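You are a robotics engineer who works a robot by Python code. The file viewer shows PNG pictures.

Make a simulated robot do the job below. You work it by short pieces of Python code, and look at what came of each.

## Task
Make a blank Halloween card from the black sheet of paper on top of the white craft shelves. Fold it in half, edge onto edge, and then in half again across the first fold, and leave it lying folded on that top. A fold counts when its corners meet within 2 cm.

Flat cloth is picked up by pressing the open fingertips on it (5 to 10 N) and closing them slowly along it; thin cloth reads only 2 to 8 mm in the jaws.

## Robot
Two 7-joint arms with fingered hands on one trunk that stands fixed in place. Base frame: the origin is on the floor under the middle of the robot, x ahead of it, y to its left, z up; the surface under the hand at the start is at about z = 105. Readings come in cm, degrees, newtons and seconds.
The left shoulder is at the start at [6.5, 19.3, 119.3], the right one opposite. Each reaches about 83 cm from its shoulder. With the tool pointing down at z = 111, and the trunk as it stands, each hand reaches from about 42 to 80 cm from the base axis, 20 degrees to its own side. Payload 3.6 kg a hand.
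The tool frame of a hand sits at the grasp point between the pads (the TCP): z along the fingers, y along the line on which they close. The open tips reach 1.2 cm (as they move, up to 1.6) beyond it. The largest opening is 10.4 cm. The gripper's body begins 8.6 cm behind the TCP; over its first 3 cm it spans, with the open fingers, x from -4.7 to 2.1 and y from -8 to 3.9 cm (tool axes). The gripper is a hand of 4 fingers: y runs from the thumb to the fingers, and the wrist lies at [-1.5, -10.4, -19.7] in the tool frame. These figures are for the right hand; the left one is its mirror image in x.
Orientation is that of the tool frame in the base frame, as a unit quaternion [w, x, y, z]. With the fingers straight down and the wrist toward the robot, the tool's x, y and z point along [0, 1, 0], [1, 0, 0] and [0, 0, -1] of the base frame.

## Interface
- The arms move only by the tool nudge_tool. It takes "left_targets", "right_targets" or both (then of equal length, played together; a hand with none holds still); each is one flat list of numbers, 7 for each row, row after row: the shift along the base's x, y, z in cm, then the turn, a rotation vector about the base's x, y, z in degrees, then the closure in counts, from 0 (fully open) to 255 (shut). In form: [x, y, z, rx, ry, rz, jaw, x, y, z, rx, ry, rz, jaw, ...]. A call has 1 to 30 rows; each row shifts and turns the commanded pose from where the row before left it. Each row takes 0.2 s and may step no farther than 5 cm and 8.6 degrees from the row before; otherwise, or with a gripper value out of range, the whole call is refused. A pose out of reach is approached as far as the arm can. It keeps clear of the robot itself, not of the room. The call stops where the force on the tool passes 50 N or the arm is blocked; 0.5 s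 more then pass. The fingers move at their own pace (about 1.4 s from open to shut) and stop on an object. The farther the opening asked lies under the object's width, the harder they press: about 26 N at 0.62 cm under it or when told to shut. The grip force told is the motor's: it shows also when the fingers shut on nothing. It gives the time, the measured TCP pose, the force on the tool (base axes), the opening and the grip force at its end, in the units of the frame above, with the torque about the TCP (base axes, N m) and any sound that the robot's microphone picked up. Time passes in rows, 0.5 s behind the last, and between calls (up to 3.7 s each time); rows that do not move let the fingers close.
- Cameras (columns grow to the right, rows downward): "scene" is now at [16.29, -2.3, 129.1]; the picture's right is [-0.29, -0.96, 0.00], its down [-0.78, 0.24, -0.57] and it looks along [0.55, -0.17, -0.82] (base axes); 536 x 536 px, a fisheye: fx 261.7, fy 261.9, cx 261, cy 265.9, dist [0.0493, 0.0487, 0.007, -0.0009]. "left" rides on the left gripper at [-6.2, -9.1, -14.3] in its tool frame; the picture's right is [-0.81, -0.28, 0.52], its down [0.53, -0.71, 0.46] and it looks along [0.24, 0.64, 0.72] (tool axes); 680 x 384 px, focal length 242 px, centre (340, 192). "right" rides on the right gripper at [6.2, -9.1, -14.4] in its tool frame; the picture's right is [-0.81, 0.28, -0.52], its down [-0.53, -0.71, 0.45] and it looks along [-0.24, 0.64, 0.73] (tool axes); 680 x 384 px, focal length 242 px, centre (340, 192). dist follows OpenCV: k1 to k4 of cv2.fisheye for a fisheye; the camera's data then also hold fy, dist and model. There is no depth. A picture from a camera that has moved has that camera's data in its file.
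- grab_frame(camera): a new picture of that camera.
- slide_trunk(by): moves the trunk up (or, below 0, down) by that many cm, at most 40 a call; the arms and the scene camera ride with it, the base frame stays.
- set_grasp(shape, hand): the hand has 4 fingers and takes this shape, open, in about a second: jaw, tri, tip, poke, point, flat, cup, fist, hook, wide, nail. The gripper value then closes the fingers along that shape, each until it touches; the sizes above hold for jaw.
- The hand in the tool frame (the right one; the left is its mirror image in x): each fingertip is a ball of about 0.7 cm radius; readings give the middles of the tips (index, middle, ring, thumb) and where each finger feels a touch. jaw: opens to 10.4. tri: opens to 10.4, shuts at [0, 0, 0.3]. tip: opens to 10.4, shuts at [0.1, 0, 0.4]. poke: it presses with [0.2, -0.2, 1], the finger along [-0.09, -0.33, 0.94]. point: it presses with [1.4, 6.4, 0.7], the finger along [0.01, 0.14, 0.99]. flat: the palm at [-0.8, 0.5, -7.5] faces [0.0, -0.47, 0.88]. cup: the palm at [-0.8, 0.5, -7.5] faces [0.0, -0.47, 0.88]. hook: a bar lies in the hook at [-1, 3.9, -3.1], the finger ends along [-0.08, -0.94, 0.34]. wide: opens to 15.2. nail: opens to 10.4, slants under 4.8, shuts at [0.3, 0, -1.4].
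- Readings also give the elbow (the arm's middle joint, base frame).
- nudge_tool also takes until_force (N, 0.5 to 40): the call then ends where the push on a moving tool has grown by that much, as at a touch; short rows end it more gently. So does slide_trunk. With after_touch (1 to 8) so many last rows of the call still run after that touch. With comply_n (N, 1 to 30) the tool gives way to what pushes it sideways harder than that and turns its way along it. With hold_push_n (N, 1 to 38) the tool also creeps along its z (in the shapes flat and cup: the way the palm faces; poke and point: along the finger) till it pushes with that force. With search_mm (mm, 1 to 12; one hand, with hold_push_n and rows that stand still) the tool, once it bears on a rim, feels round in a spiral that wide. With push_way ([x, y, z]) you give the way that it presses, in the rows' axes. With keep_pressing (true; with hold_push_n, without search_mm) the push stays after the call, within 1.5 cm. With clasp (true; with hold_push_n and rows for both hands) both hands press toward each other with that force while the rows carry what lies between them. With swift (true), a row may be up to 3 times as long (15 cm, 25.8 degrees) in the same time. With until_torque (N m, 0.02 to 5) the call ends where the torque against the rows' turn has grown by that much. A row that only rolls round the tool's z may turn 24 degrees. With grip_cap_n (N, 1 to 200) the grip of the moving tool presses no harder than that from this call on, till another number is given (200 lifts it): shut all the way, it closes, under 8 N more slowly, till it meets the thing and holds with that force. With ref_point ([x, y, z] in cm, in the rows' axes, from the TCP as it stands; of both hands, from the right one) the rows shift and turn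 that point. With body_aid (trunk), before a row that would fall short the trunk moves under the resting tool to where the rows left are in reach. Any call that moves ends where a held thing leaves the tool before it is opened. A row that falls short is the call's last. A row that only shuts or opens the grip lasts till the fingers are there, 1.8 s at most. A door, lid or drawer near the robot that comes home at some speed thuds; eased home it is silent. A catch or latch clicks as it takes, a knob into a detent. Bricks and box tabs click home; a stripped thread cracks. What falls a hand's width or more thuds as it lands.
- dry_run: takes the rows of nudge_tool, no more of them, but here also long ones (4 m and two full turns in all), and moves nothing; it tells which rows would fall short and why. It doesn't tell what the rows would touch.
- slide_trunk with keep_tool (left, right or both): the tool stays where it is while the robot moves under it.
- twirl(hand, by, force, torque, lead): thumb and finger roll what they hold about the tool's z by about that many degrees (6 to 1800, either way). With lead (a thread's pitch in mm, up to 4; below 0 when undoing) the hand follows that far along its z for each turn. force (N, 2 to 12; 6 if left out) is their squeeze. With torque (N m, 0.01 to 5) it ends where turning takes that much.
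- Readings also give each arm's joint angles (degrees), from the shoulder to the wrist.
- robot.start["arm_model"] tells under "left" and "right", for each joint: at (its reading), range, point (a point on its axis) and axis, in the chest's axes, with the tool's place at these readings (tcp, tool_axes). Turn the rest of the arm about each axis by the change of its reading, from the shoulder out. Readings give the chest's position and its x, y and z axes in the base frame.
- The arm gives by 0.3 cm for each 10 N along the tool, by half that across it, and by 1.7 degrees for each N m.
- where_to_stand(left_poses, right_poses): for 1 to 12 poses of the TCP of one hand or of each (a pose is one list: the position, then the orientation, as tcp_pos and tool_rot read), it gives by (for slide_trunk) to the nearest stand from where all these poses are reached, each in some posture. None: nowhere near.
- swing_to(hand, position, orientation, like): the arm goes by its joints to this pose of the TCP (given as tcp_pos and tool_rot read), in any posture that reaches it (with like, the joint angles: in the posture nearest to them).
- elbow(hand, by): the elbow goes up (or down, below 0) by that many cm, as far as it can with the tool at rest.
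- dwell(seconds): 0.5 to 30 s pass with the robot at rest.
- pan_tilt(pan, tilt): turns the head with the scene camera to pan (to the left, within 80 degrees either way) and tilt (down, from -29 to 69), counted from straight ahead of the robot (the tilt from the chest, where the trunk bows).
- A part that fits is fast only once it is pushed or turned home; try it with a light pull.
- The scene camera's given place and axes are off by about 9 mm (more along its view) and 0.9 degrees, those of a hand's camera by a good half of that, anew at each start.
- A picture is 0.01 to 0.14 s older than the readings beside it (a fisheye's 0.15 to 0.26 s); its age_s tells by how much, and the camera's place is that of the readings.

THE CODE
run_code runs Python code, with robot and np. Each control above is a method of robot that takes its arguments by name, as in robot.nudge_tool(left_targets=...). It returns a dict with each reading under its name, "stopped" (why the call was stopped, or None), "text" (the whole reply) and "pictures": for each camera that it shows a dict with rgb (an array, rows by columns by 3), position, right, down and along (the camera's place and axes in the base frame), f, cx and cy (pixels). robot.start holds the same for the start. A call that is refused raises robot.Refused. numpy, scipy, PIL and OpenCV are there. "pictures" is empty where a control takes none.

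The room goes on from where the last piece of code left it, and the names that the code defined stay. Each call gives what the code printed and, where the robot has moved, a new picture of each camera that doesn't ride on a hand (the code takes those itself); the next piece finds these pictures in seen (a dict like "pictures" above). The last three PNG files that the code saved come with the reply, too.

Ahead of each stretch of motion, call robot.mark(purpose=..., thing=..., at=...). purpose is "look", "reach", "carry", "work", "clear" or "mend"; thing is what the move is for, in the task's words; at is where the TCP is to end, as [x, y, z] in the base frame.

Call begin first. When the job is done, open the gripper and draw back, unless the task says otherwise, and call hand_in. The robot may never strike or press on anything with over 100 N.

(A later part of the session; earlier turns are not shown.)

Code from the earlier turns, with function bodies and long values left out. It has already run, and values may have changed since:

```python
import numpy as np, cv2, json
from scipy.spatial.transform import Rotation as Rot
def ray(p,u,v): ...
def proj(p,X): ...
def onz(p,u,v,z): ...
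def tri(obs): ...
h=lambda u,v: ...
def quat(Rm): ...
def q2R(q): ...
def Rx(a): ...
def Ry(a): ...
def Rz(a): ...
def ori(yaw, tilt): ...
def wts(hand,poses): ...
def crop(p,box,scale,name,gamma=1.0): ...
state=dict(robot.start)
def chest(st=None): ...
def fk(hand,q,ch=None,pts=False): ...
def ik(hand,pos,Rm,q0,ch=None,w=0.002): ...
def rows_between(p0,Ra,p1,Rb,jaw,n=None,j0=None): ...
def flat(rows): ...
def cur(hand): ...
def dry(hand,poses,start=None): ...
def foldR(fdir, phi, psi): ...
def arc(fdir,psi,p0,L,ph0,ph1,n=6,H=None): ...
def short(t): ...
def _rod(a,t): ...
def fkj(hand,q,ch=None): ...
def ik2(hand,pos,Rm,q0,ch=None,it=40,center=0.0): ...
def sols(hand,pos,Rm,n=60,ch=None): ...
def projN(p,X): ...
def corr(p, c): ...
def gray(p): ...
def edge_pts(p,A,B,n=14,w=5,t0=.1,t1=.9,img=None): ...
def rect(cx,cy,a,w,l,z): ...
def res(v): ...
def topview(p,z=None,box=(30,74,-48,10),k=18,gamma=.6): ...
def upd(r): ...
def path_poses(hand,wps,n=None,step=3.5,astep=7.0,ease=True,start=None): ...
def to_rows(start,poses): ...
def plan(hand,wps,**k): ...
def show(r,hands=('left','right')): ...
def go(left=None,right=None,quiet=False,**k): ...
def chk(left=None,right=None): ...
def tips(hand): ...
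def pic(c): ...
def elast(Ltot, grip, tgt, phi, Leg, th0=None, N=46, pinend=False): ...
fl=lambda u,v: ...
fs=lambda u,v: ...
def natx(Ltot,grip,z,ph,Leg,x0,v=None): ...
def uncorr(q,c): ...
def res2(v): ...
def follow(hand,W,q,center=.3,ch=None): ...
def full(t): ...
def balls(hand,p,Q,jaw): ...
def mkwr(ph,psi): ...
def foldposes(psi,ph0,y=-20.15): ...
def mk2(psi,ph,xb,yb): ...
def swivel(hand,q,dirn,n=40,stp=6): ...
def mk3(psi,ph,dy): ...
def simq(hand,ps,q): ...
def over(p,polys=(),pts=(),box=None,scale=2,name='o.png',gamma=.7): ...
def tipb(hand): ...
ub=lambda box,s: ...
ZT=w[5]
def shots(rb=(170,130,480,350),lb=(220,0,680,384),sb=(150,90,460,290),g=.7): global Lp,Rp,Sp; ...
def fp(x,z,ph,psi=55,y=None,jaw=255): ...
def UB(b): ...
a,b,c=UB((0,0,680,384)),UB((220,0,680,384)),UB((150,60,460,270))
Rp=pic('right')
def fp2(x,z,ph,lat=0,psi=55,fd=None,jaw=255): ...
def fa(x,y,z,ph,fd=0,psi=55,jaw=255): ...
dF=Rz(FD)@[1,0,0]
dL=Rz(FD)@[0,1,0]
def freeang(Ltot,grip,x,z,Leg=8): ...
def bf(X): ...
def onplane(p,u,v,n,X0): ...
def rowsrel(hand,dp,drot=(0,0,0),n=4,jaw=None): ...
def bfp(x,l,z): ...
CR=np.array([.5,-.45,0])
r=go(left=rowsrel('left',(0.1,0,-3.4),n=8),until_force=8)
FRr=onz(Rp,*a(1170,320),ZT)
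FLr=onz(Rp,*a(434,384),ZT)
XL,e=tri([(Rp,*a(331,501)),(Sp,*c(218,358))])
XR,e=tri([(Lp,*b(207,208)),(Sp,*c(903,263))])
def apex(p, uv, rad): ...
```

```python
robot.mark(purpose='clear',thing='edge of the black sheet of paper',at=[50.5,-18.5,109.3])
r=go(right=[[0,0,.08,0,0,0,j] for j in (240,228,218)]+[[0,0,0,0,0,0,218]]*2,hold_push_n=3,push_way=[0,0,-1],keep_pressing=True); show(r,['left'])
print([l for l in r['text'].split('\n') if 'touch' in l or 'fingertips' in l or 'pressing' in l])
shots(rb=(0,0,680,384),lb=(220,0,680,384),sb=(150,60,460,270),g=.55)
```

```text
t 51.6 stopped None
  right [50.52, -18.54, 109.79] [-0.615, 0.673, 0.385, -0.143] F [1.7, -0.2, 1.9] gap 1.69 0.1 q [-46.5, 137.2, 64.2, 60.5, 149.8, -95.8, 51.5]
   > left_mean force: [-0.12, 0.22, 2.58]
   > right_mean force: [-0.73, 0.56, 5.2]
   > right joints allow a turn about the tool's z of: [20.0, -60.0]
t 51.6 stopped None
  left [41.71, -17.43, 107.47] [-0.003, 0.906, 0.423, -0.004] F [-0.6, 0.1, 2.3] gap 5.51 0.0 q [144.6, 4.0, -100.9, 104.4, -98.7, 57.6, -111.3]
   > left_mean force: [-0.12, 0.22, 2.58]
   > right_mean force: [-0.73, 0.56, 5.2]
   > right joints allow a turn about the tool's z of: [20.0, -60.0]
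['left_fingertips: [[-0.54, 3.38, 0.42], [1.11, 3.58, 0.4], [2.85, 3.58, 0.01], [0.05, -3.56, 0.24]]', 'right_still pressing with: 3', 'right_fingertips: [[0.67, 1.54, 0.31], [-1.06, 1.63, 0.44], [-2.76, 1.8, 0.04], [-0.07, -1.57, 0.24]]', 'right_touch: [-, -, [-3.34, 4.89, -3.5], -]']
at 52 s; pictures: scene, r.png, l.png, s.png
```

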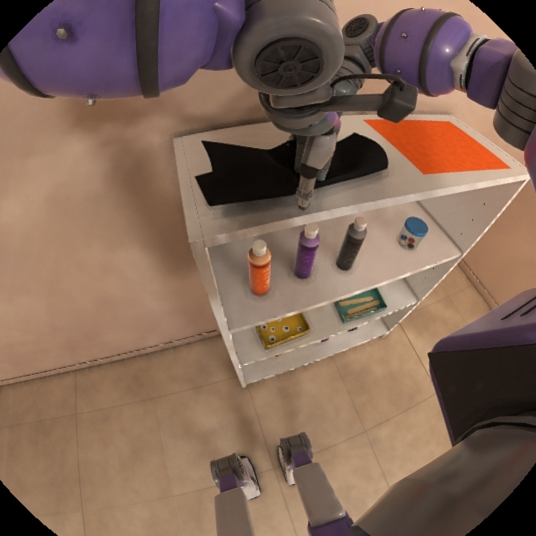

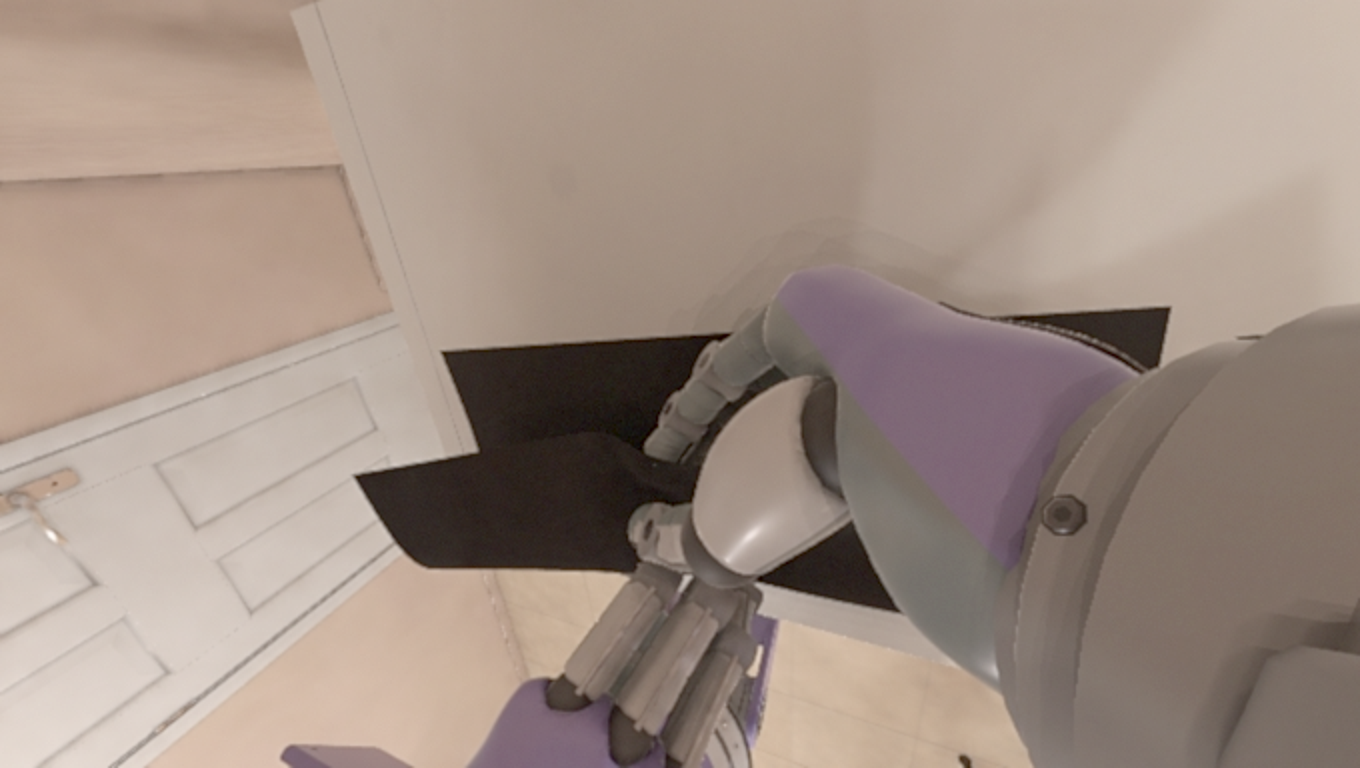

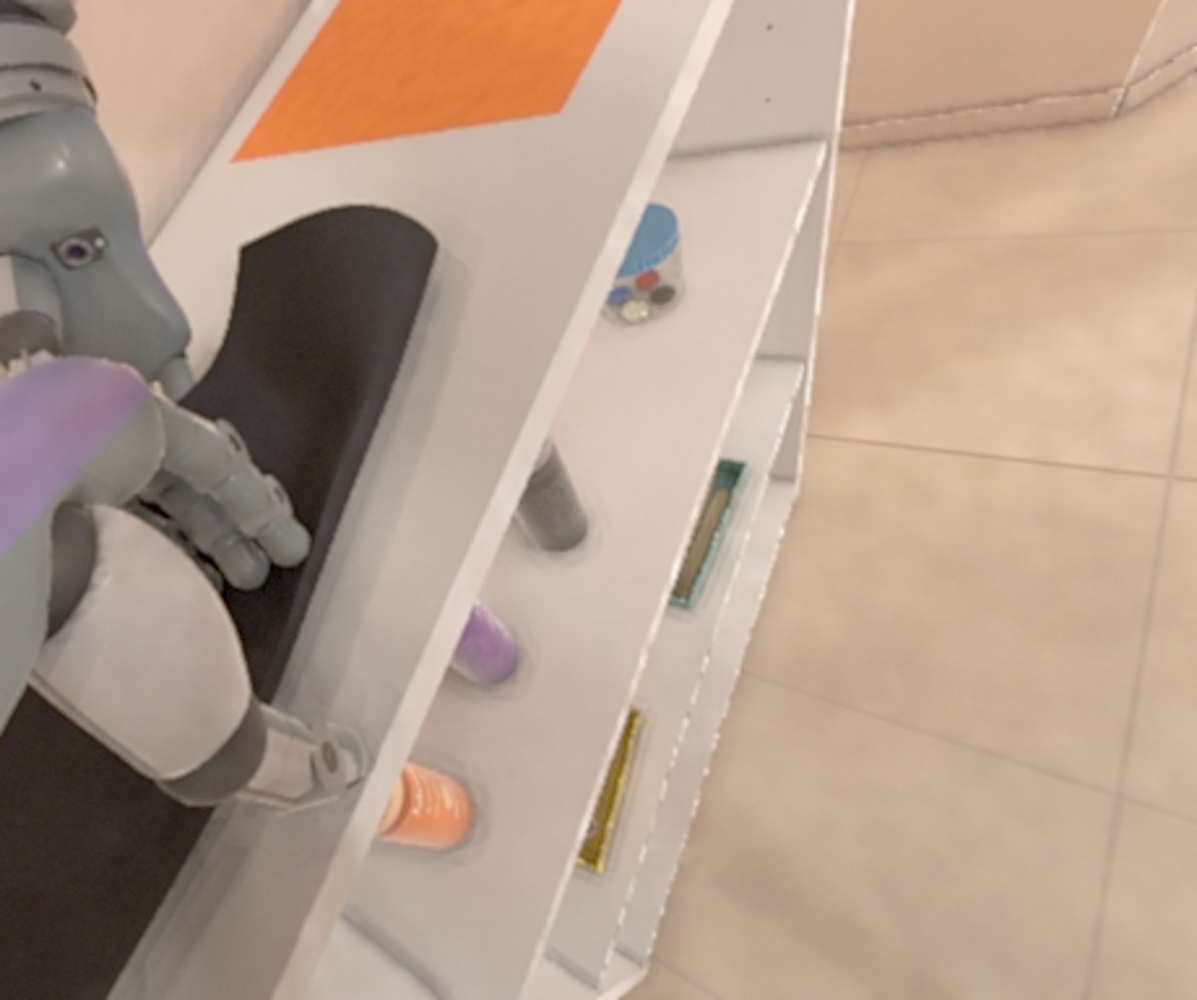

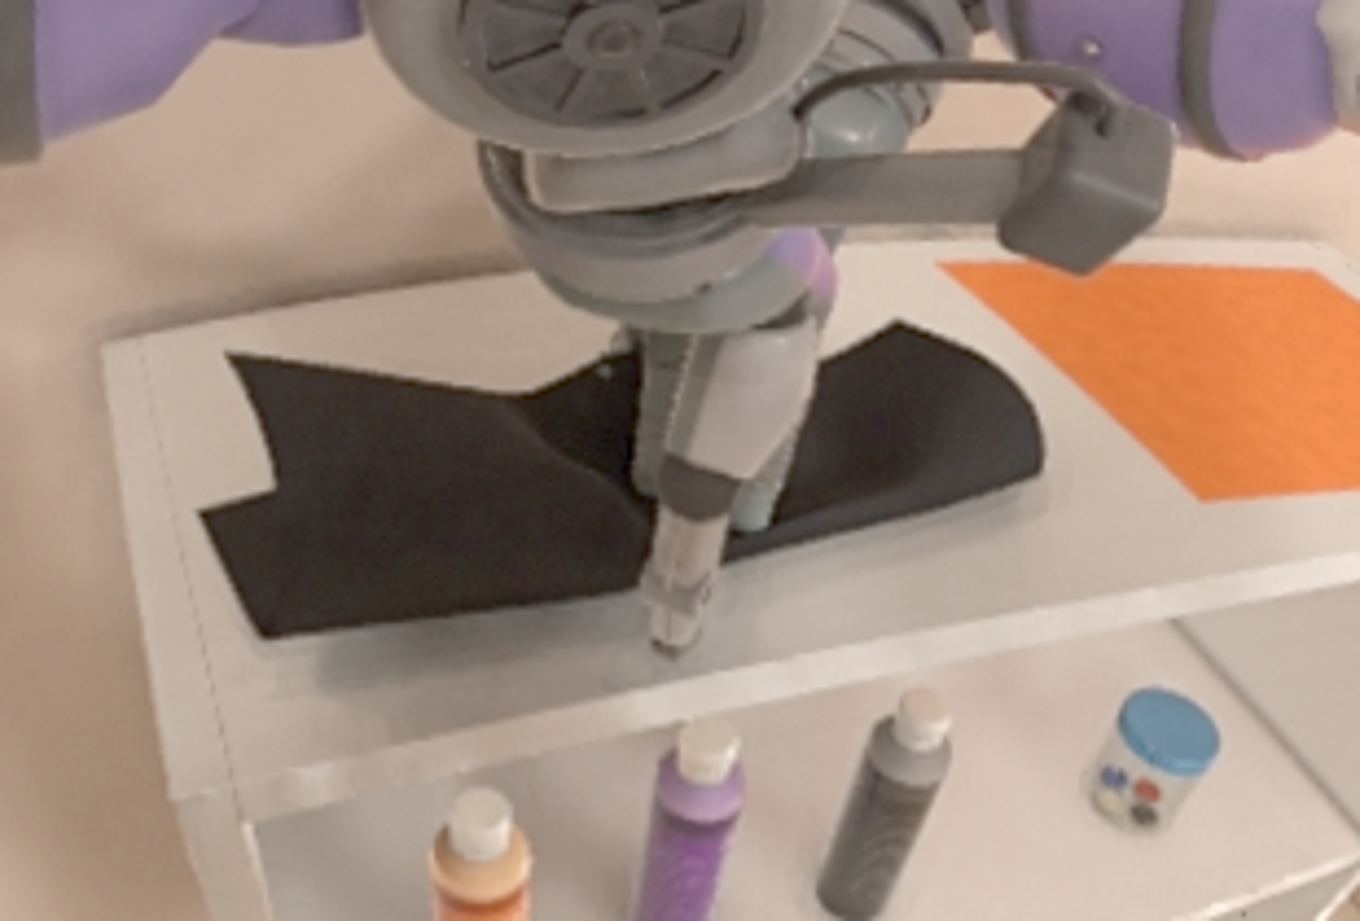

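```python
print('table in R:',[onz(Rp,*a(*u),ZT)[:2] for u in [(291,12),(420,368),(800,617),(960,668)]])
FRr=onz(Rp,*a(1170,306),ZT); FLr=onz(Rp,*a(441,352),ZT); print('FR',bf(FRr+CR),'FL',bf(FLr+CR),'scene FL',bf(onz(Sp,*c(198,512),ZT)))
XL,e=tri([(Rp,*a(353,476)),(Sp,*c(225,352))]); print('flap L',e,bf(XL))
XR,e=tri([(Lp,*b(241,245)),(Sp,*c(896,319))]); print('flap R',e,bf(XR),np.linalg.norm(XL-XR))
XK,e=tri([(Rp,*a(600,433)),(Sp,*c(530,394))]); print('valley',e,bf(XK))
for rad in (.8,1.1,1.5):
    print(rad,'L',[tuple(map(float,apex(Lp,b(*u),rad))) for u in [(108,995),(210,810),(275,700),(330,550),(385,405),(437,250)]],'S',[tuple(map(float,apex(Sp,c(*u),rad))) for u in [(280,636),(480,611),(640,587),(725,563),(880,525),(1030,478)]])
print([bf(x) for x in tips('left')]); print([bf(x) for x in tips('right')])
crop(Rp,(240,180,420,320),6.5,'r.png',.4); crop(Sp,(190,110,400,220),6.3,'s.png',.4); crop(Lp,(230,60,430,384),3.2,'l.png',.4)
```

```text
table in R: [array([68.55,  0.11]), array([51.38, -0.16]), array([ 38.88, -22.41]), array([ 38.3 , -29.84])]
FR [ -0.96 -16.06   0.  ] FL [ 1.22 14.59  0.  ] scene FL [ 1.24 14.67  0.  ]
flap L [0.07, 0.07] [-2.14 13.51  7.76]
flap R [0.08, 0.08] [ -2.4  -15.38   2.92] 29.299033289555076
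valley [0.11, 0.11] [-2.87  3.13  3.58]
0.8 L [(-8.45, 13.4), (-9.85, 7.7), (-10.93, 3.9), (-11.17, -1.5), (-11.52, -7.6), (-11.64, -15.4)] S [(-7.49, 14.6), (-9.56, 8.5), (-10.92, 3.2), (-11.12, -0.2), (-11.71, -6.9), (-11.71, -15.4)]
1.1 L [(-8.61, 13.3), (-10.0, 7.7), (-11.08, 3.9), (-11.32, -1.4), (-11.67, -7.5), (-11.78, -15.3)] S [(-7.68, 14.6), (-9.74, 8.5), (-11.1, 3.3), (-11.3, -0.1), (-11.88, -6.8), (-11.88, -15.3)]
1.5 L [(-8.83, 13.3), (-10.21, 7.6), (-11.28, 3.9), (-11.51, -1.4), (-11.86, -7.4), (-11.98, -15.1)] S [(-7.93, 14.6), (-9.98, 8.6), (-11.33, 3.3), (-11.53, -0.0), (-12.11, -6.7), (-12.11, -15.1)]
[array([-10.83,  -0.72,   2.25]), array([-9.43,  0.18,  2.26]), array([-8.09,  1.29,  2.64]), array([-14.8 ,   5.  ,   2.49])]
[array([-3.21,  0.16,  3.7 ]), array([-4.59, -0.71,  3.1 ]), array([-5.64, -2.  ,  2.55]), array([-4.83, -0.28,  6.42])]
at 52 s; pictures: r.png, s.png, l.png
```

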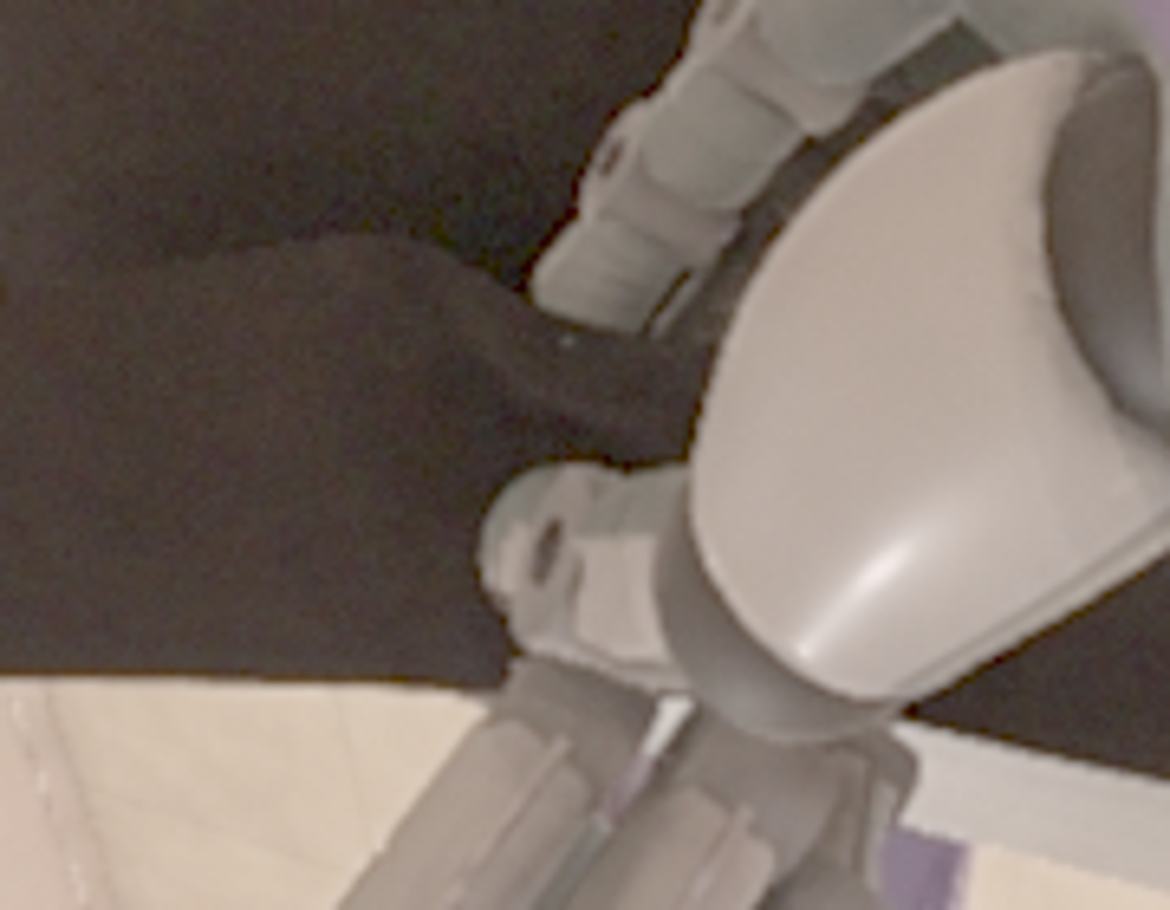

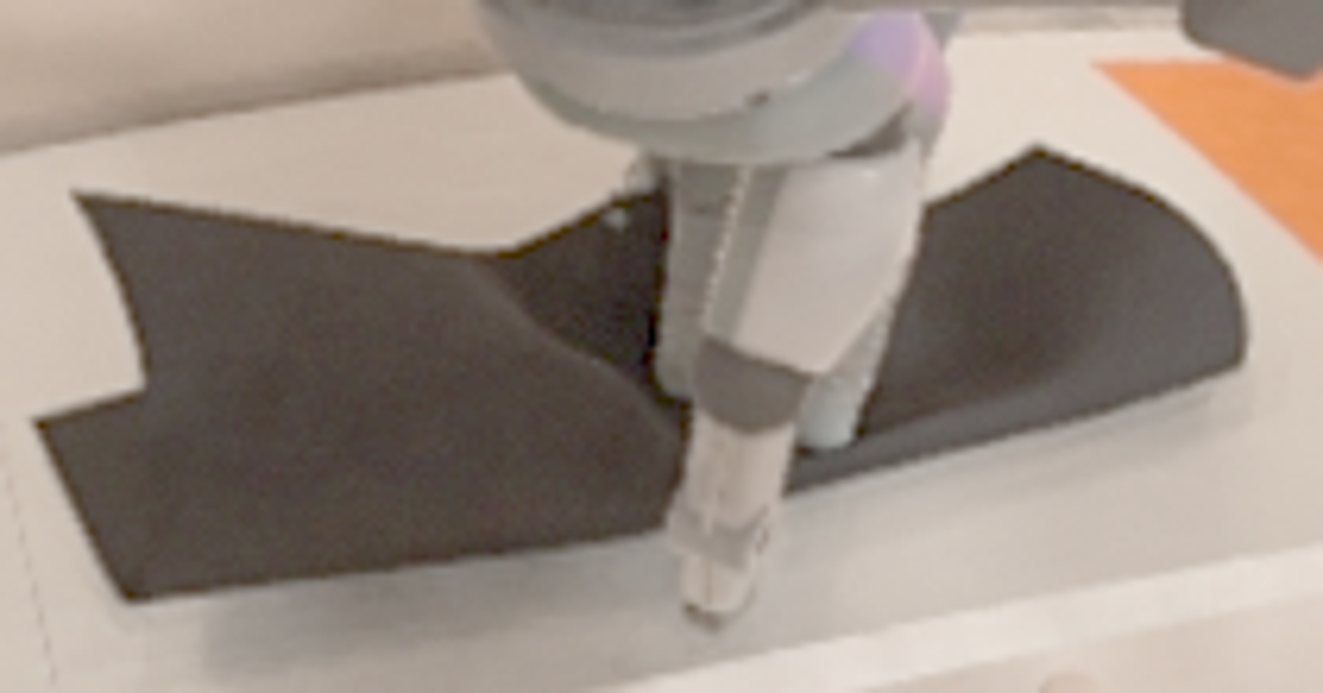

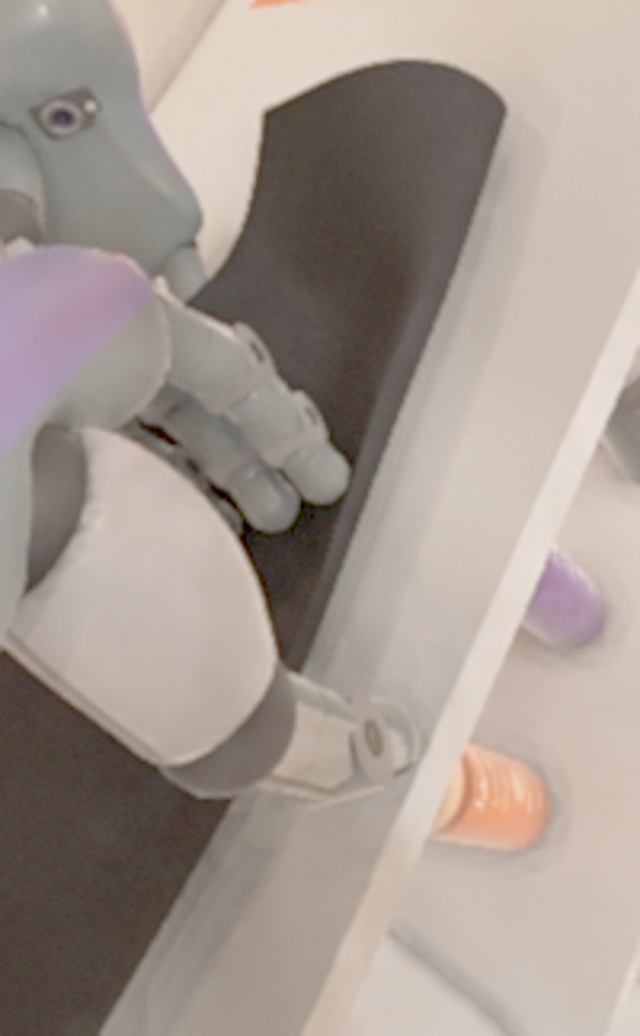

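```python
p,Q=cur('right')
Q2=Rot.from_rotvec(np.radians(-18)*dL).as_matrix()@Q
wr=[(p+dF*1.6-dL*.3+[0,0,.45],Q,218),(p+dF*4.0-dL*1.5+[0,0,.7],Rot.from_rotvec(np.radians(-6)*dL).as_matrix()@Q,218),(p+dF*6.0-dL*3+[0,0,2.2],Q2,205)]
st,ps=path_poses('right',wr,n=9,start=(p+[0,0,.35],Q)); rr=[[0,0,.35,0,0,0,218]]+to_rows(st,ps)
rl=[[0,0,-.17,0,0,0,120]]*6+[[0,0,0,0,0,0,120]]*4
t=chk(rl,rr); print(full(t)); print(ps[-1][0]+ps[-1][1]@[6.2,-9.1,-14.4],ps[-1][0]+ps[-1][1]@[-4.7,4.9,-8.6]); assert t.startswith('every')
robot.mark(purpose='work',thing='first fold of the black sheet of paper',at=[41.7,-17.4,106.3])
r=go(rl,rr)
r=go(left=[[0,0,0,0,0,0,120]]*5,hold_push_n=10,keep_pressing=True)
print([l for l in r['text'].split('\n') if 'touch' in l or 'fingertips' in l or 'pressing' in l]); print([bf(x) for x in tips('left')])
shots(rb=(0,0,680,384),lb=(220,0,680,384),sb=(150,60,460,270),g=.55)
```

```text
every row is in reach
[ 63.09 -27.74 127.39] [ 62.4  -29.37 108.81]
t 54.3 stopped None
  left [41.68, -17.37, 106.49] [-0.006, 0.906, 0.422, -0.004] F [-0.2, -0.7, 1.5] gap 5.54 0.1 q [143.7, 3.9, -101.8, 105.0, -100.3, 57.1, -110.2]
  right [56.93, -20.36, 111.9] [-0.571, 0.665, 0.48, -0.031] F [-1.1, 0.6, -0.2] gap 1.99 0.0 q [-48.2, 143.1, 68.0, 42.5, 148.7, -94.5, 35.7]
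   > left joints allow a turn about the tool's z of: [40.0, -80.0]
   > right joints allow a turn about the tool's z of: [10.0, -60.0]
t 55.9 stopped None
  left [41.68, -17.46, 106.22] [0.001, 0.906, 0.423, -0.002] F [-0.1, 1.8, 9.1] gap 5.48 0.0 q [143.4, 3.9, -102.1, 105.6, -101.9, 56.7, -108.8]
   > left_mean force: [-0.6, 0.72, 7.83]
   > right_mean force: [0.25, 0.01, -0.18]
   > left joints allow a turn about the tool's z of: [40.0, -80.0]
['left_still pressing with: 10', 'left_fingertips: [[-0.66, 3.29, 0.37], [1.11, 3.58, 0.4], [2.69, 3.48, 0.05], [0.05, -3.56, 0.24]]', 'right_fingertips: [[0.58, 1.7, 0.41], [-1.08, 1.68, 0.35], [-2.74, 1.74, 0.12], [0.01, -1.81, 0.38]]']
[array([-11.01,  -0.75,   1.08]), array([-9.46,  0.15,  1.04]), array([-8.31,  1.24,  1.39]), array([-14.84,   4.97,   1.21])]
at 56 s; pictures: scene, r.png, l.png, s.png
```

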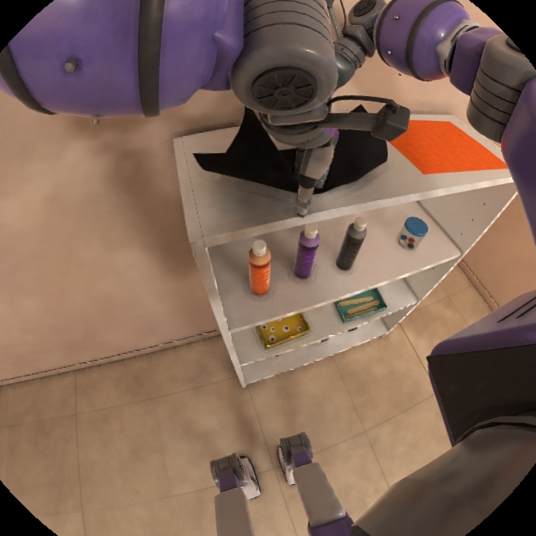

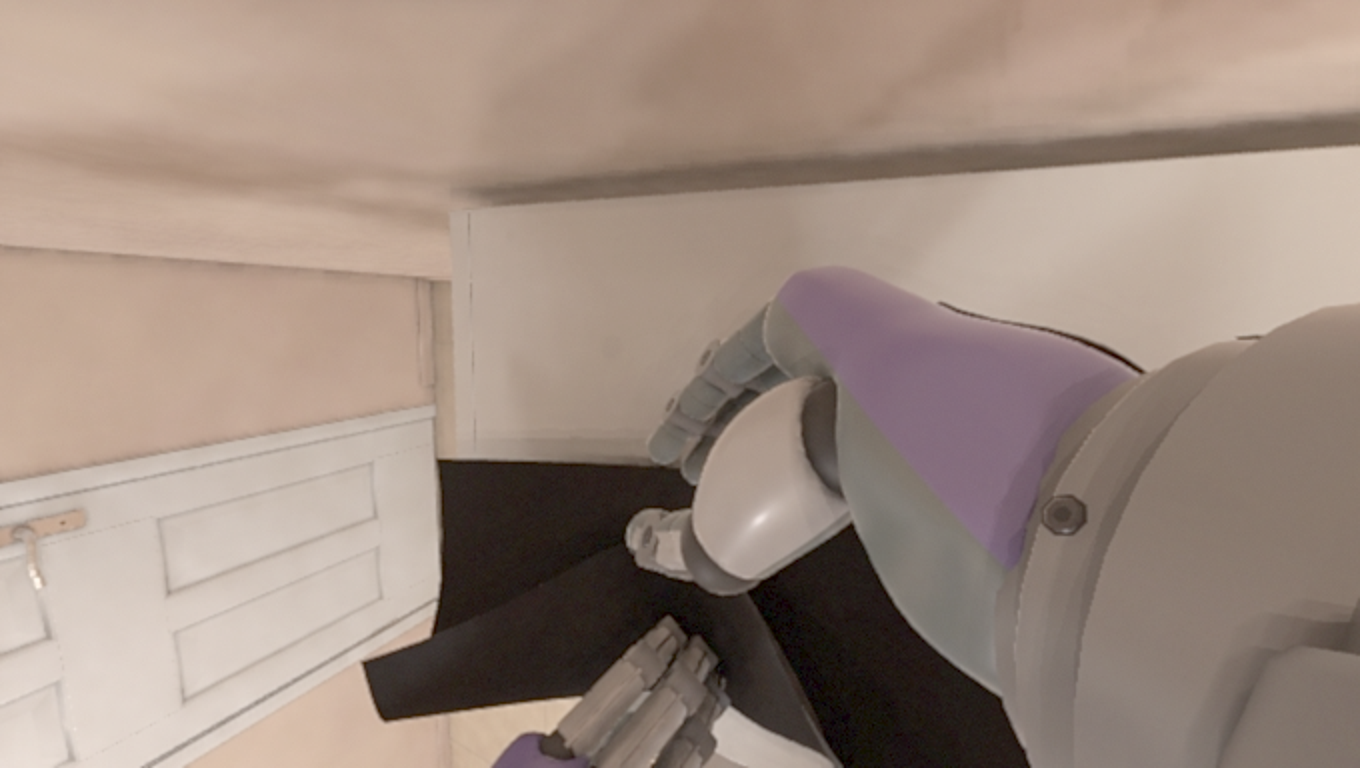

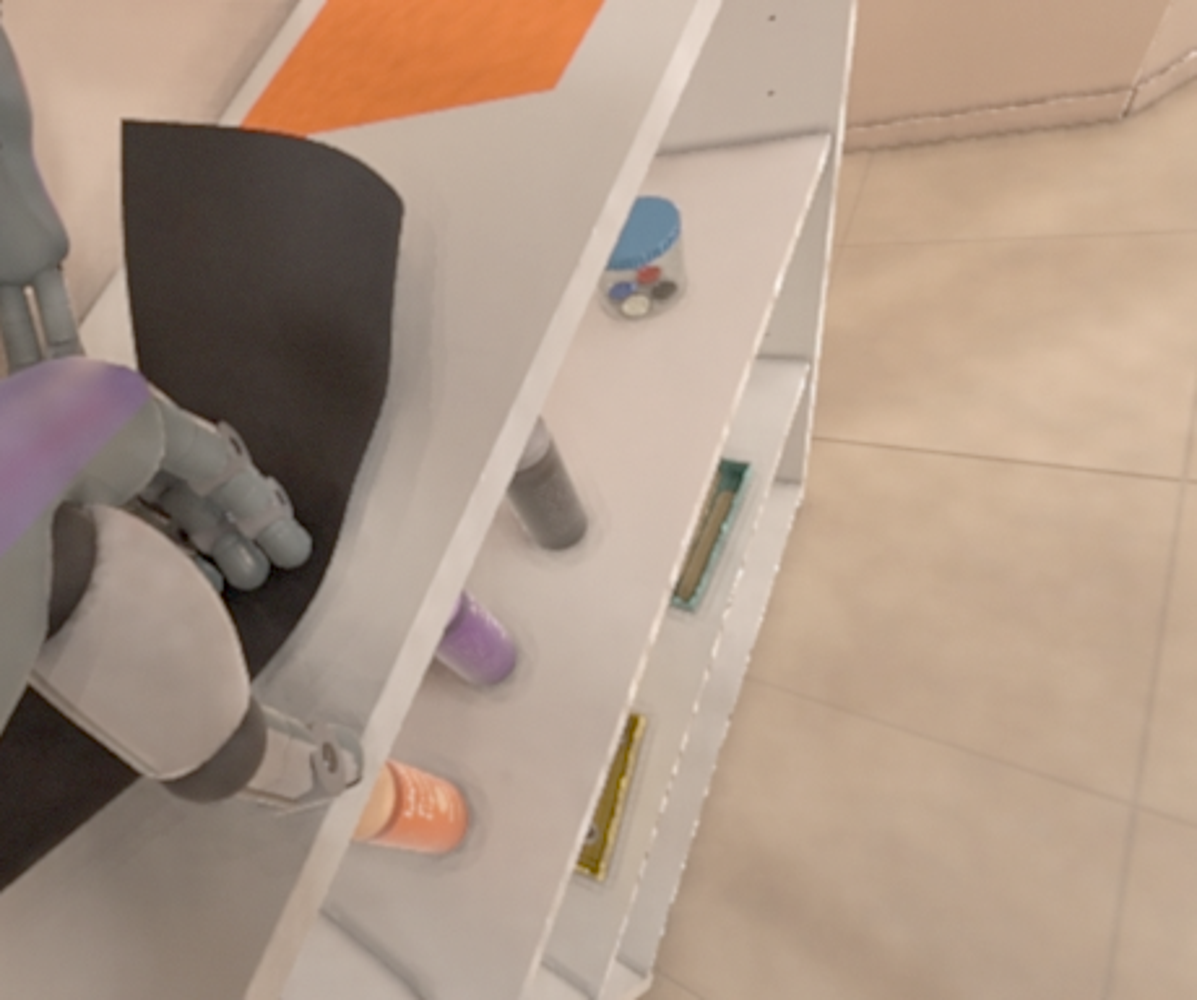

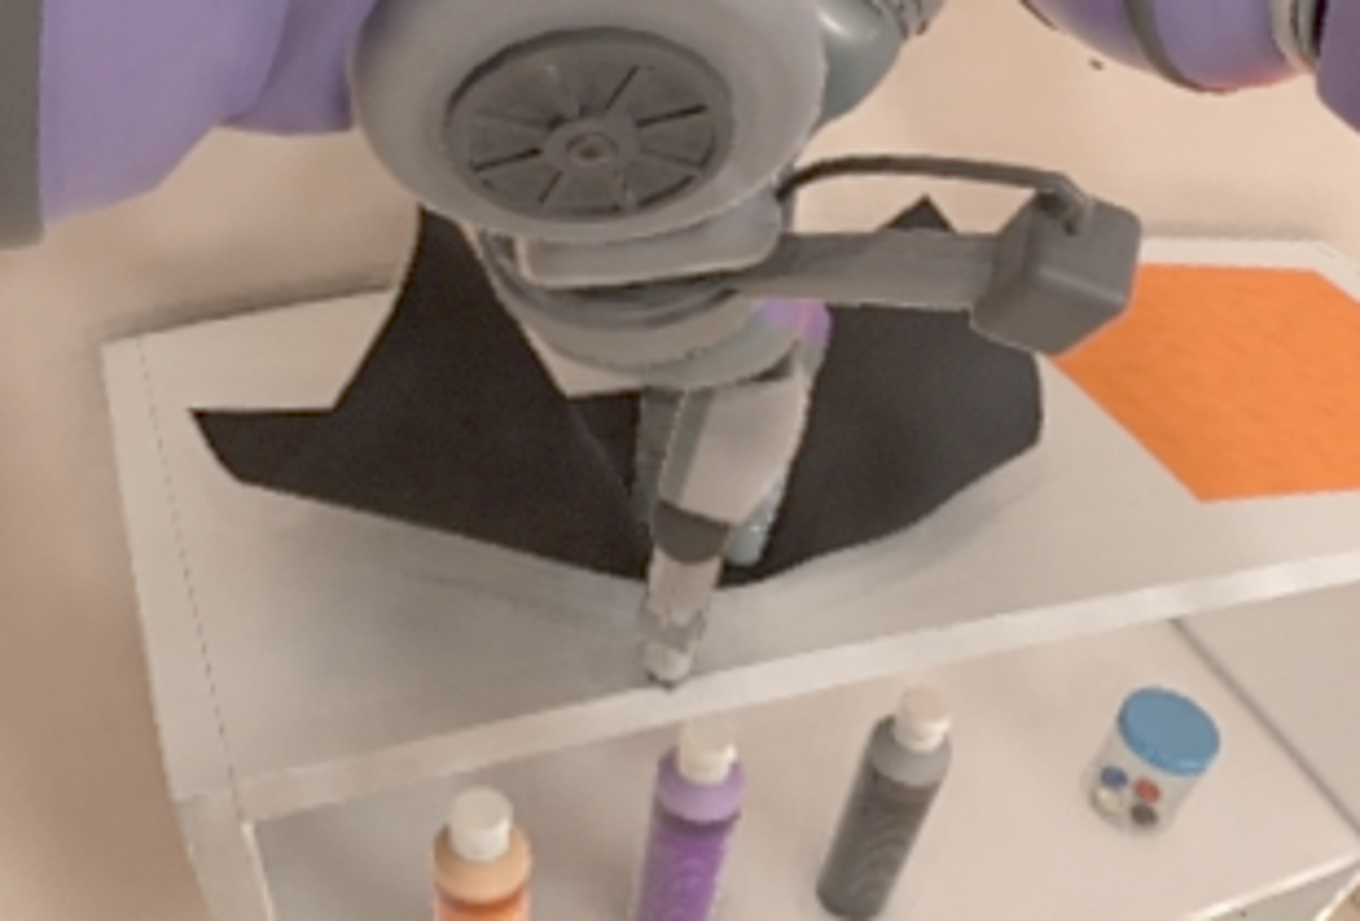

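```python
X,e=tri([(Rp,*a(438,459)),(Sp,*c(188,410))]); print('base FL',e,X,bf(X))
X,e=tri([(Rp,*a(361,661)),(Sp,*c(420,195))]); print('flap L',e,X,bf(X))
X,e=tri([(Lp,*b(121,120)),(Sp,*c(925,194))]); print('flap R',e,X,bf(X))
X,e=tri([(Lp,*b(402,208)),(Sp,*c(1041,440))]); print('apex R',e,X,bf(X))
X,e=tri([(Rp,*a(625,545)),(Sp,*c(568,397))]); print('valley?',e,X,bf(X))
for u in [(650,464),(440,459)]: print(bf(onz(Rp,*a(*u),ZT)+CR))
for u in [(320,590),(350,500),(385,400),(395,300),(260,672)]: print('crease',bf(onz(Lp,*b(*u),ZT+.3)))
crop(Rp,(150,200,560,384),3.3,'r.png',.4); crop(Sp,(180,80,410,210),5.8,'s.png',.4); crop(Lp,(220,20,430,384),2.8,'l.png',.4)
```

```text
base FL [0.06, 0.06] [ 53.69  -3.06 108.73] [ 1.82 14.2   3.96]
flap L [0.52, 0.52] [ 49.09 -10.29 117.24] [-4.01  7.92 12.47]
flap R [0.04, 0.04] [ 49.7  -28.86 115.38] [ -6.77 -10.46  10.61]
apex R [0.19, 0.19] [ 43.89 -31.94 108.48] [-13.04 -12.45   3.71]
valley? [0.33, 0.33] [ 51.22 -16.08 108.02] [-2.97  1.84  3.25]
[0.85 1.56 0.  ]
[ 1.17 19.17  0.  ]
crease [-12.17   0.43   0.3 ]
crease [-12.18  -2.81   0.3 ]
crease [-12.26  -6.84   0.3 ]
crease [-11.2  -11.64   0.3 ]
crease [-10.96   3.35   0.3 ]
at 56 s; pictures: r.png, s.png, l.png
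```

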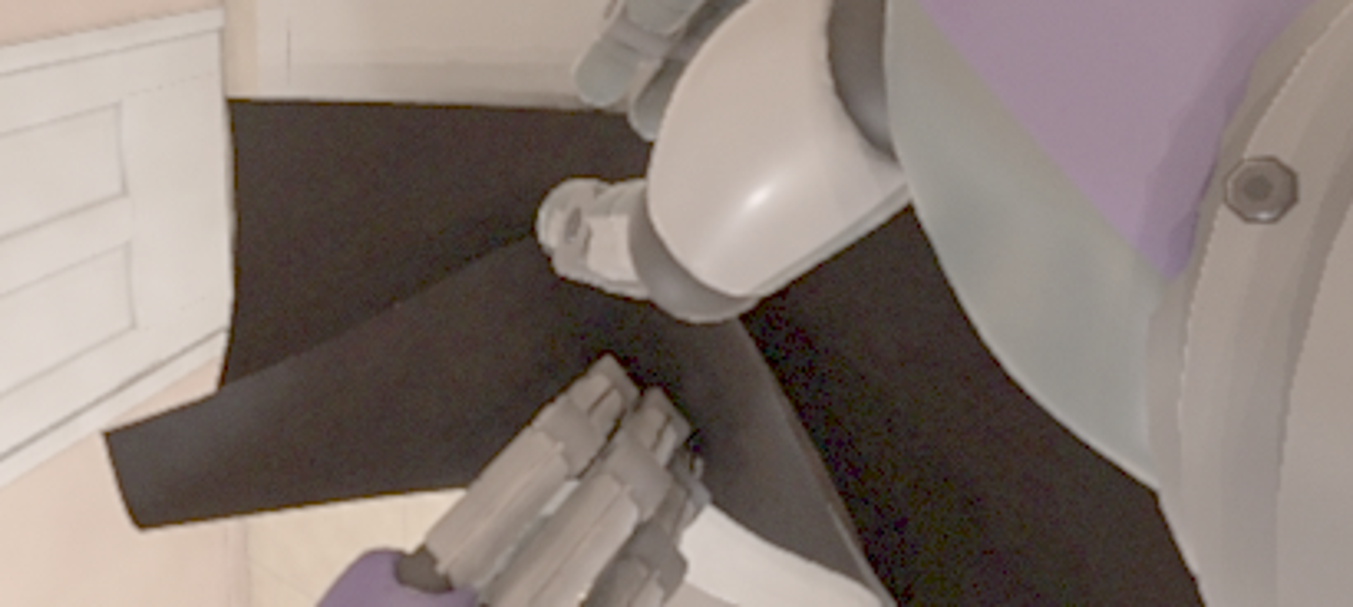

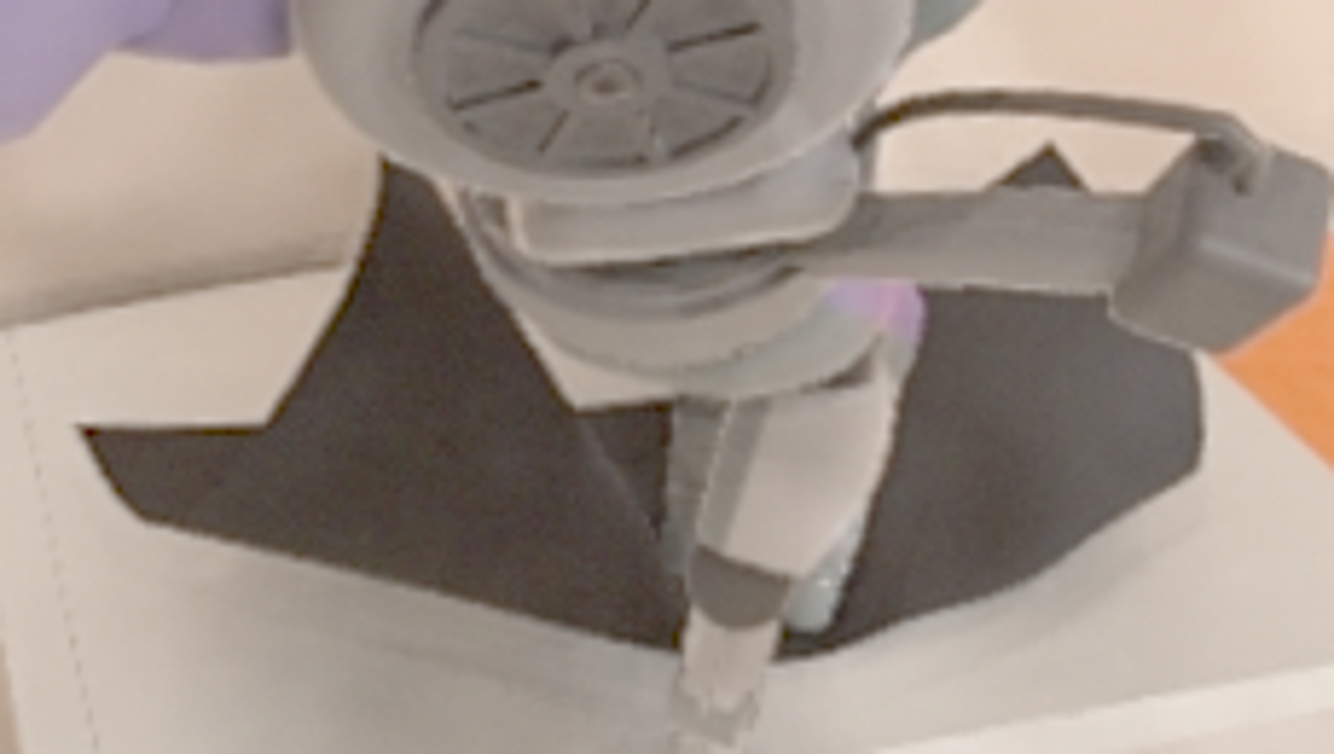

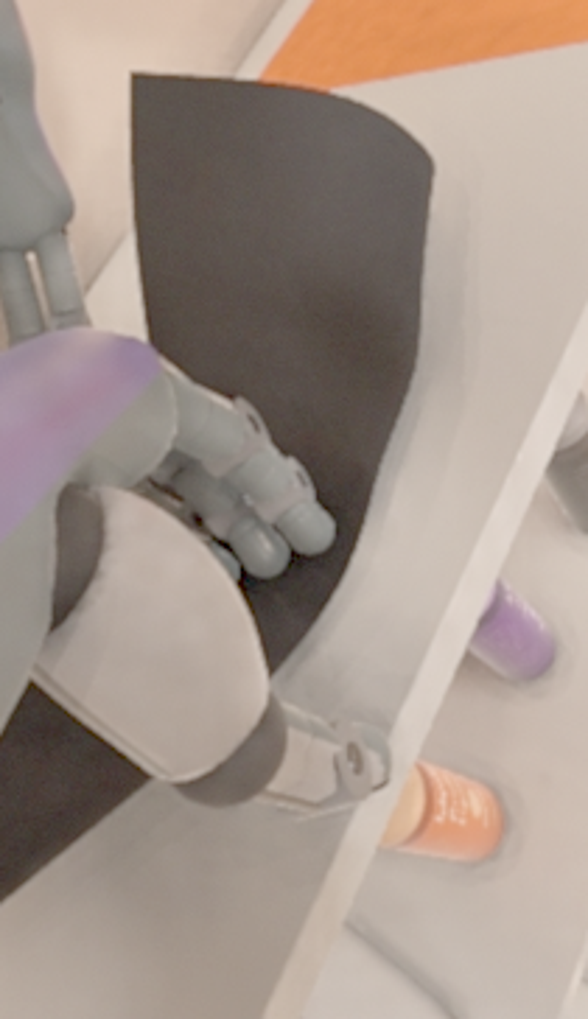

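```python
print('table in R:',[onz(Rp,*a(*u),ZT)[:2] for u in [(450,213),(900,178),(1358,145),(455,450)]])
print('table in L:',[onz(Lp,*b(*u),ZT)[:2] for u in [(700,0),(490,500),(246,995)]],onz(Lp,*b(555,88),ZT))
print('table in S:',[onz(Sp,*c(*u),ZT)[:2] for u in [(100,346),(174,795),(800,668)]])
for rad in (.3,.6,1):
    print(rad,'L',[tuple(map(float,apex(Lp,b(*u),rad))) for u in [(260,672),(300,622),(325,580),(350,500),(385,400)]],'S',[tuple(map(float,apex(Sp,c(*u),rad))) for u in [(640,578),(725,589),(780,575),(850,548),(910,525)]])
print(bf(Rp['position']),bf(Lp['position']))
for z in (0,.5,1): print(z,bf(onz(Rp,*a(650,464),ZT+z)),bf(onz(Sp,*c(600,394),ZT+z)),bf(onz(Sp,*c(330,408),ZT+z+2.5)))
```

```text
table in R: [array([68.55,  0.12]), array([ 68.71, -26.45]), array([ 68.71, -38.79]), array([52.62,  0.55])]
table in L: [array([ 39.06, -45.76]), array([ 38.49, -23.56]), array([39.02, -9.11])] [ 43.48 -42.34 104.77]
table in S: [array([68.98,  0.04]), array([39.22, -0.05]), array([ 38.47, -19.66])]
0.3 L [(-10.88, 3.3), (-11.75, 1.5), (-12.16, 0.0), (-12.11, -2.9), (-12.19, -7.0)] S [(-10.24, 2.8), (-12.02, 0.5), (-12.23, -1.7), (-12.07, -5.1), (-11.91, -8.3)]
0.6 L [(-11.04, 3.3), (-11.9, 1.5), (-12.31, 0.1), (-12.26, -2.8), (-12.34, -6.9)] S [(-10.42, 2.9), (-12.19, 0.6), (-12.4, -1.6), (-12.24, -5.0), (-12.08, -8.1)]
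1 L [(-11.24, 3.4), (-12.1, 1.6), (-12.51, 0.1), (-12.45, -2.8), (-12.53, -6.8)] S [(-10.65, 3.0), (-12.42, 0.7), (-12.63, -1.5), (-12.47, -4.8), (-12.31, -8.0)]
[  6.83 -12.04  22.43] [-23.8    4.92  16.22]
0 [0.44 2.09 0.  ] [ 1.21 -2.75  0.  ] [1.44 9.   2.5 ]
0.5 [0.59 1.78 0.5 ] [ 0.47 -2.25  0.5 ] [0.61 9.3  3.  ]
1 [0.73 1.46 1.  ] [-0.27 -1.75  1.  ] [-0.22  9.59  3.5 ]
at 56 s; pictures: none, as the robot has not moved
```

```python
QR=ori(30,0)
p,Q=cur('right'); rv=Rot.from_matrix(QR@Q.T).as_rotvec(); mid=lambda f:Rot.from_rotvec(rv*f).as_matrix()@Q
wr=[(bfp(0.5,-4.5,10.5),mid(.3),225),(bfp(-4,-5.8,12.5),mid(.7),245),(bfp(-8.2,-5.8,11),QR,245),(bfp(-7.9,-5.9,8),QR,245),(bfp(-6.7,-6.9,4.6),QR,245),(bfp(-6.0,-7.5,2.2),QR,245)]
st,ps=path_poses('right',wr,step=1.8,astep=7.5); rr=to_rows(st,ps); print(len(rr),chk(right=rr),simq('right',ps,np.array(state['right_joint angles'])))
for p_,Q_,j in ps: print(bf(p_),'ringPIP',bf(p_+Q_@[-3.4,3.5,-3.3]),'ringMCP',bf(p_+Q_@[-4.7,2,-8.6]),'thumbMP',bf(p_+Q_@[0,-5,-4]),'cam',bf(p_+Q_@[6.2,-9.1,-14.4]))
```

```text
21 every row is in reach
right fingertips at the last pose, as now bent (base frame): [[51.2, -24.6, 106.6], [52.1, -26.0, 106.6], [52.9, -27.5, 106.9], [48.5, -26.8, 106.7]] (array([-27.57, 108.29,  61.78, 112.63,  96.23, -55.26,  10.2 ]), np.float64(0.01860105567613399))
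[ 1.69 -3.43  7.71] ringPIP [ 3.41 -8.13  4.6 ] ringMCP [  4.07 -13.13   7.17] thumbMP [ 0.28 -6.6  13.09] cam [  6.14 -11.11  23.52]
[ 1.52 -3.67  8.42] ringPIP [ 3.58 -8.41  5.6 ] ringMCP [  4.3  -13.28   8.4 ] thumbMP [-0.05 -6.67 13.85] cam [  5.41 -10.53  24.74]
[ 1.27 -3.92  9.15] ringPIP [ 3.69 -8.69  6.68] ringMCP [  4.44 -13.39   9.74] thumbMP [-0.5  -6.75 14.61] cam [ 4.46 -9.88 25.97]
[ 0.94 -4.19  9.85] ringPIP [ 3.74 -8.94  7.78] ringMCP [  4.5  -13.45  11.12] thumbMP [-1.06 -6.84 15.33] cam [ 3.29 -9.18 27.12]
[ 0.54 -4.47 10.45] ringPIP [ 3.71 -9.17  8.85] ringMCP [  4.46 -13.45  12.47] thumbMP [-1.71 -6.94 15.92] cam [ 1.9  -8.44 28.09]
[-0.   -4.78 10.99] ringPIP [ 3.52 -9.37  9.89] ringMCP [  4.22 -13.4   13.8 ] thumbMP [-2.52 -7.07 16.41] cam [ 0.23 -7.7  28.87]
[-0.78 -5.09 11.52] ringPIP [ 3.06 -9.52 10.97] ringMCP [  3.67 -13.28  15.16] thumbMP [-3.59 -7.22 16.87] cam [-1.8  -6.98 29.52]
[-1.75 -5.39 12.  ] ringPIP [ 2.37 -9.6  12.03] ringMCP [  2.85 -13.05  16.49] thumbMP [-4.86 -7.37 17.23] cam [-4.12 -6.28 29.95]
[-2.82 -5.63 12.35] ringPIP [ 1.52 -9.56 12.98] ringMCP [  1.82 -12.71  17.68] thumbMP [-6.24 -7.49 17.44] cam [-6.63 -5.6  30.07]
[-3.9  -5.79 12.5 ] ringPIP [ 0.6  -9.39 13.74] ringMCP [  0.68 -12.22  18.64] thumbMP [-7.62 -7.55 17.4 ] cam [-9.19 -4.93 29.82]
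[-5.19 -5.84 12.38] ringPIP [-0.61 -9.06 14.22] ringMCP [ -0.78 -11.58  19.28] thumbMP [-9.2  -7.54 17.08] cam [-11.98  -4.27  29.12]
[-6.72 -5.82 12.02] ringPIP [-2.14 -8.62 14.43] ringMCP [ -2.58 -10.84  19.62] thumbMP [-11.01  -7.48  16.47] cam [-14.99  -3.68  28.01]
[-7.89 -5.79 11.47] ringPIP [-3.37 -8.15 14.41] ringMCP [ -4.12 -10.08  19.68] thumbMP [-12.44  -7.45  15.67] cam [-17.57  -3.22  26.58]
[-8.19 -5.81 10.74] ringPIP [-3.75 -7.84 14.04] ringMCP [-4.73 -9.57 19.34] thumbMP [-12.9   -7.49  14.74] cam [-18.84  -3.02  25.14]
[-8.05 -5.85  9.13] ringPIP [-3.61 -7.88 12.43] ringMCP [-4.59 -9.61 17.73] thumbMP [-12.76  -7.53  13.13] cam [-18.7   -3.07  23.53]
[-7.81 -5.95  7.57] ringPIP [-3.37 -7.98 10.87] ringMCP [-4.35 -9.7  16.17] thumbMP [-12.52  -7.63  11.57] cam [-18.46  -3.16  21.97]
[-7.37 -6.3   6.3 ] ringPIP [-2.93 -8.33  9.6 ] ringMCP [ -3.91 -10.06  14.9 ] thumbMP [-12.08  -7.98  10.3 ] cam [-18.03  -3.52  20.7 ]
[-6.89 -6.73  5.14] ringPIP [-2.45 -8.76  8.44] ringMCP [ -3.43 -10.49  13.74] thumbMP [-11.6   -8.41   9.14] cam [-17.54  -3.95  19.54]
[-6.53 -7.05  4.05] ringPIP [-2.09 -9.08  7.35] ringMCP [ -3.07 -10.8   12.65] thumbMP [-11.24  -8.72   8.05] cam [-17.18  -4.26  18.45]
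[-6.24 -7.3   3.06] ringPIP [-1.8  -9.32  6.36] ringMCP [ -2.78 -11.05  11.66] thumbMP [-10.95  -8.97   7.06] cam [-16.89  -4.51  17.46]
[-6.  -7.5  2.2] ringPIP [-1.56 -9.53  5.5 ] ringMCP [ -2.54 -11.26  10.8 ] thumbMP [-10.71  -9.18   6.2 ] cam [-16.65  -4.71  16.6 ]
at 56 s; pictures: scene
```

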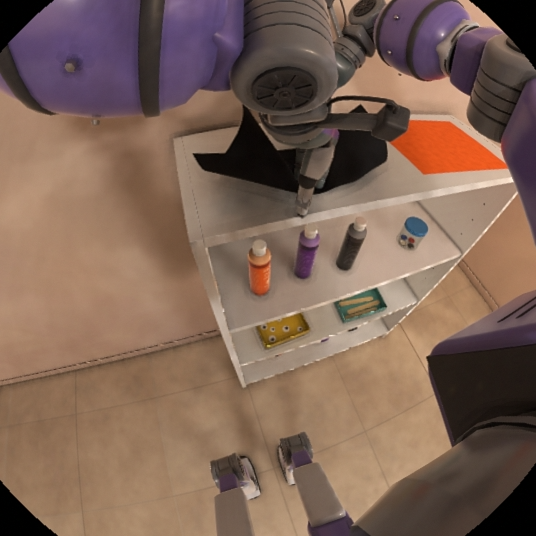

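```python
robot.mark(purpose='mend',thing='flap of the first fold',at=[float(x) for x in ps[-1][0]])
r=go(right=rr[:14]); show(r,['left'])
shots(rb=(0,0,680,384),lb=(220,0,680,384),sb=(150,60,460,270),g=.55)
print([bf(x) for x in tips('right')])
```

```text
t 60.0 stopped None
  right [47.47, -24.61, 115.54] [0.002, 0.498, 0.867, 0.003] F [-0.7, -0.4, 0.1] gap 0.52 0.1 q [-20.3, 109.6, 69.4, 112.3, 103.3, -67.1, 12.3]
   > right joints allow a turn about the tool's z of: [130.0, -120.0]
t 60.0 stopped None
  left [41.72, -17.46, 106.21] [0.001, 0.906, 0.423, -0.001] F [-0.1, 1.1, 9.9] gap 5.5 0.0 q [143.2, 3.8, -102.3, 105.6, -102.1, 56.6, -108.8]
   > right joints allow a turn about the tool's z of: [130.0, -120.0]
[array([-7.66, -4.96, 10.3 ]), array([-7.03, -6.6 , 10.4 ]), array([-6.34, -8.18, 10.68]), array([-9.15, -6.21, 10.53])]
at 60 s; pictures: scene, r.png, l.png, s.png
```

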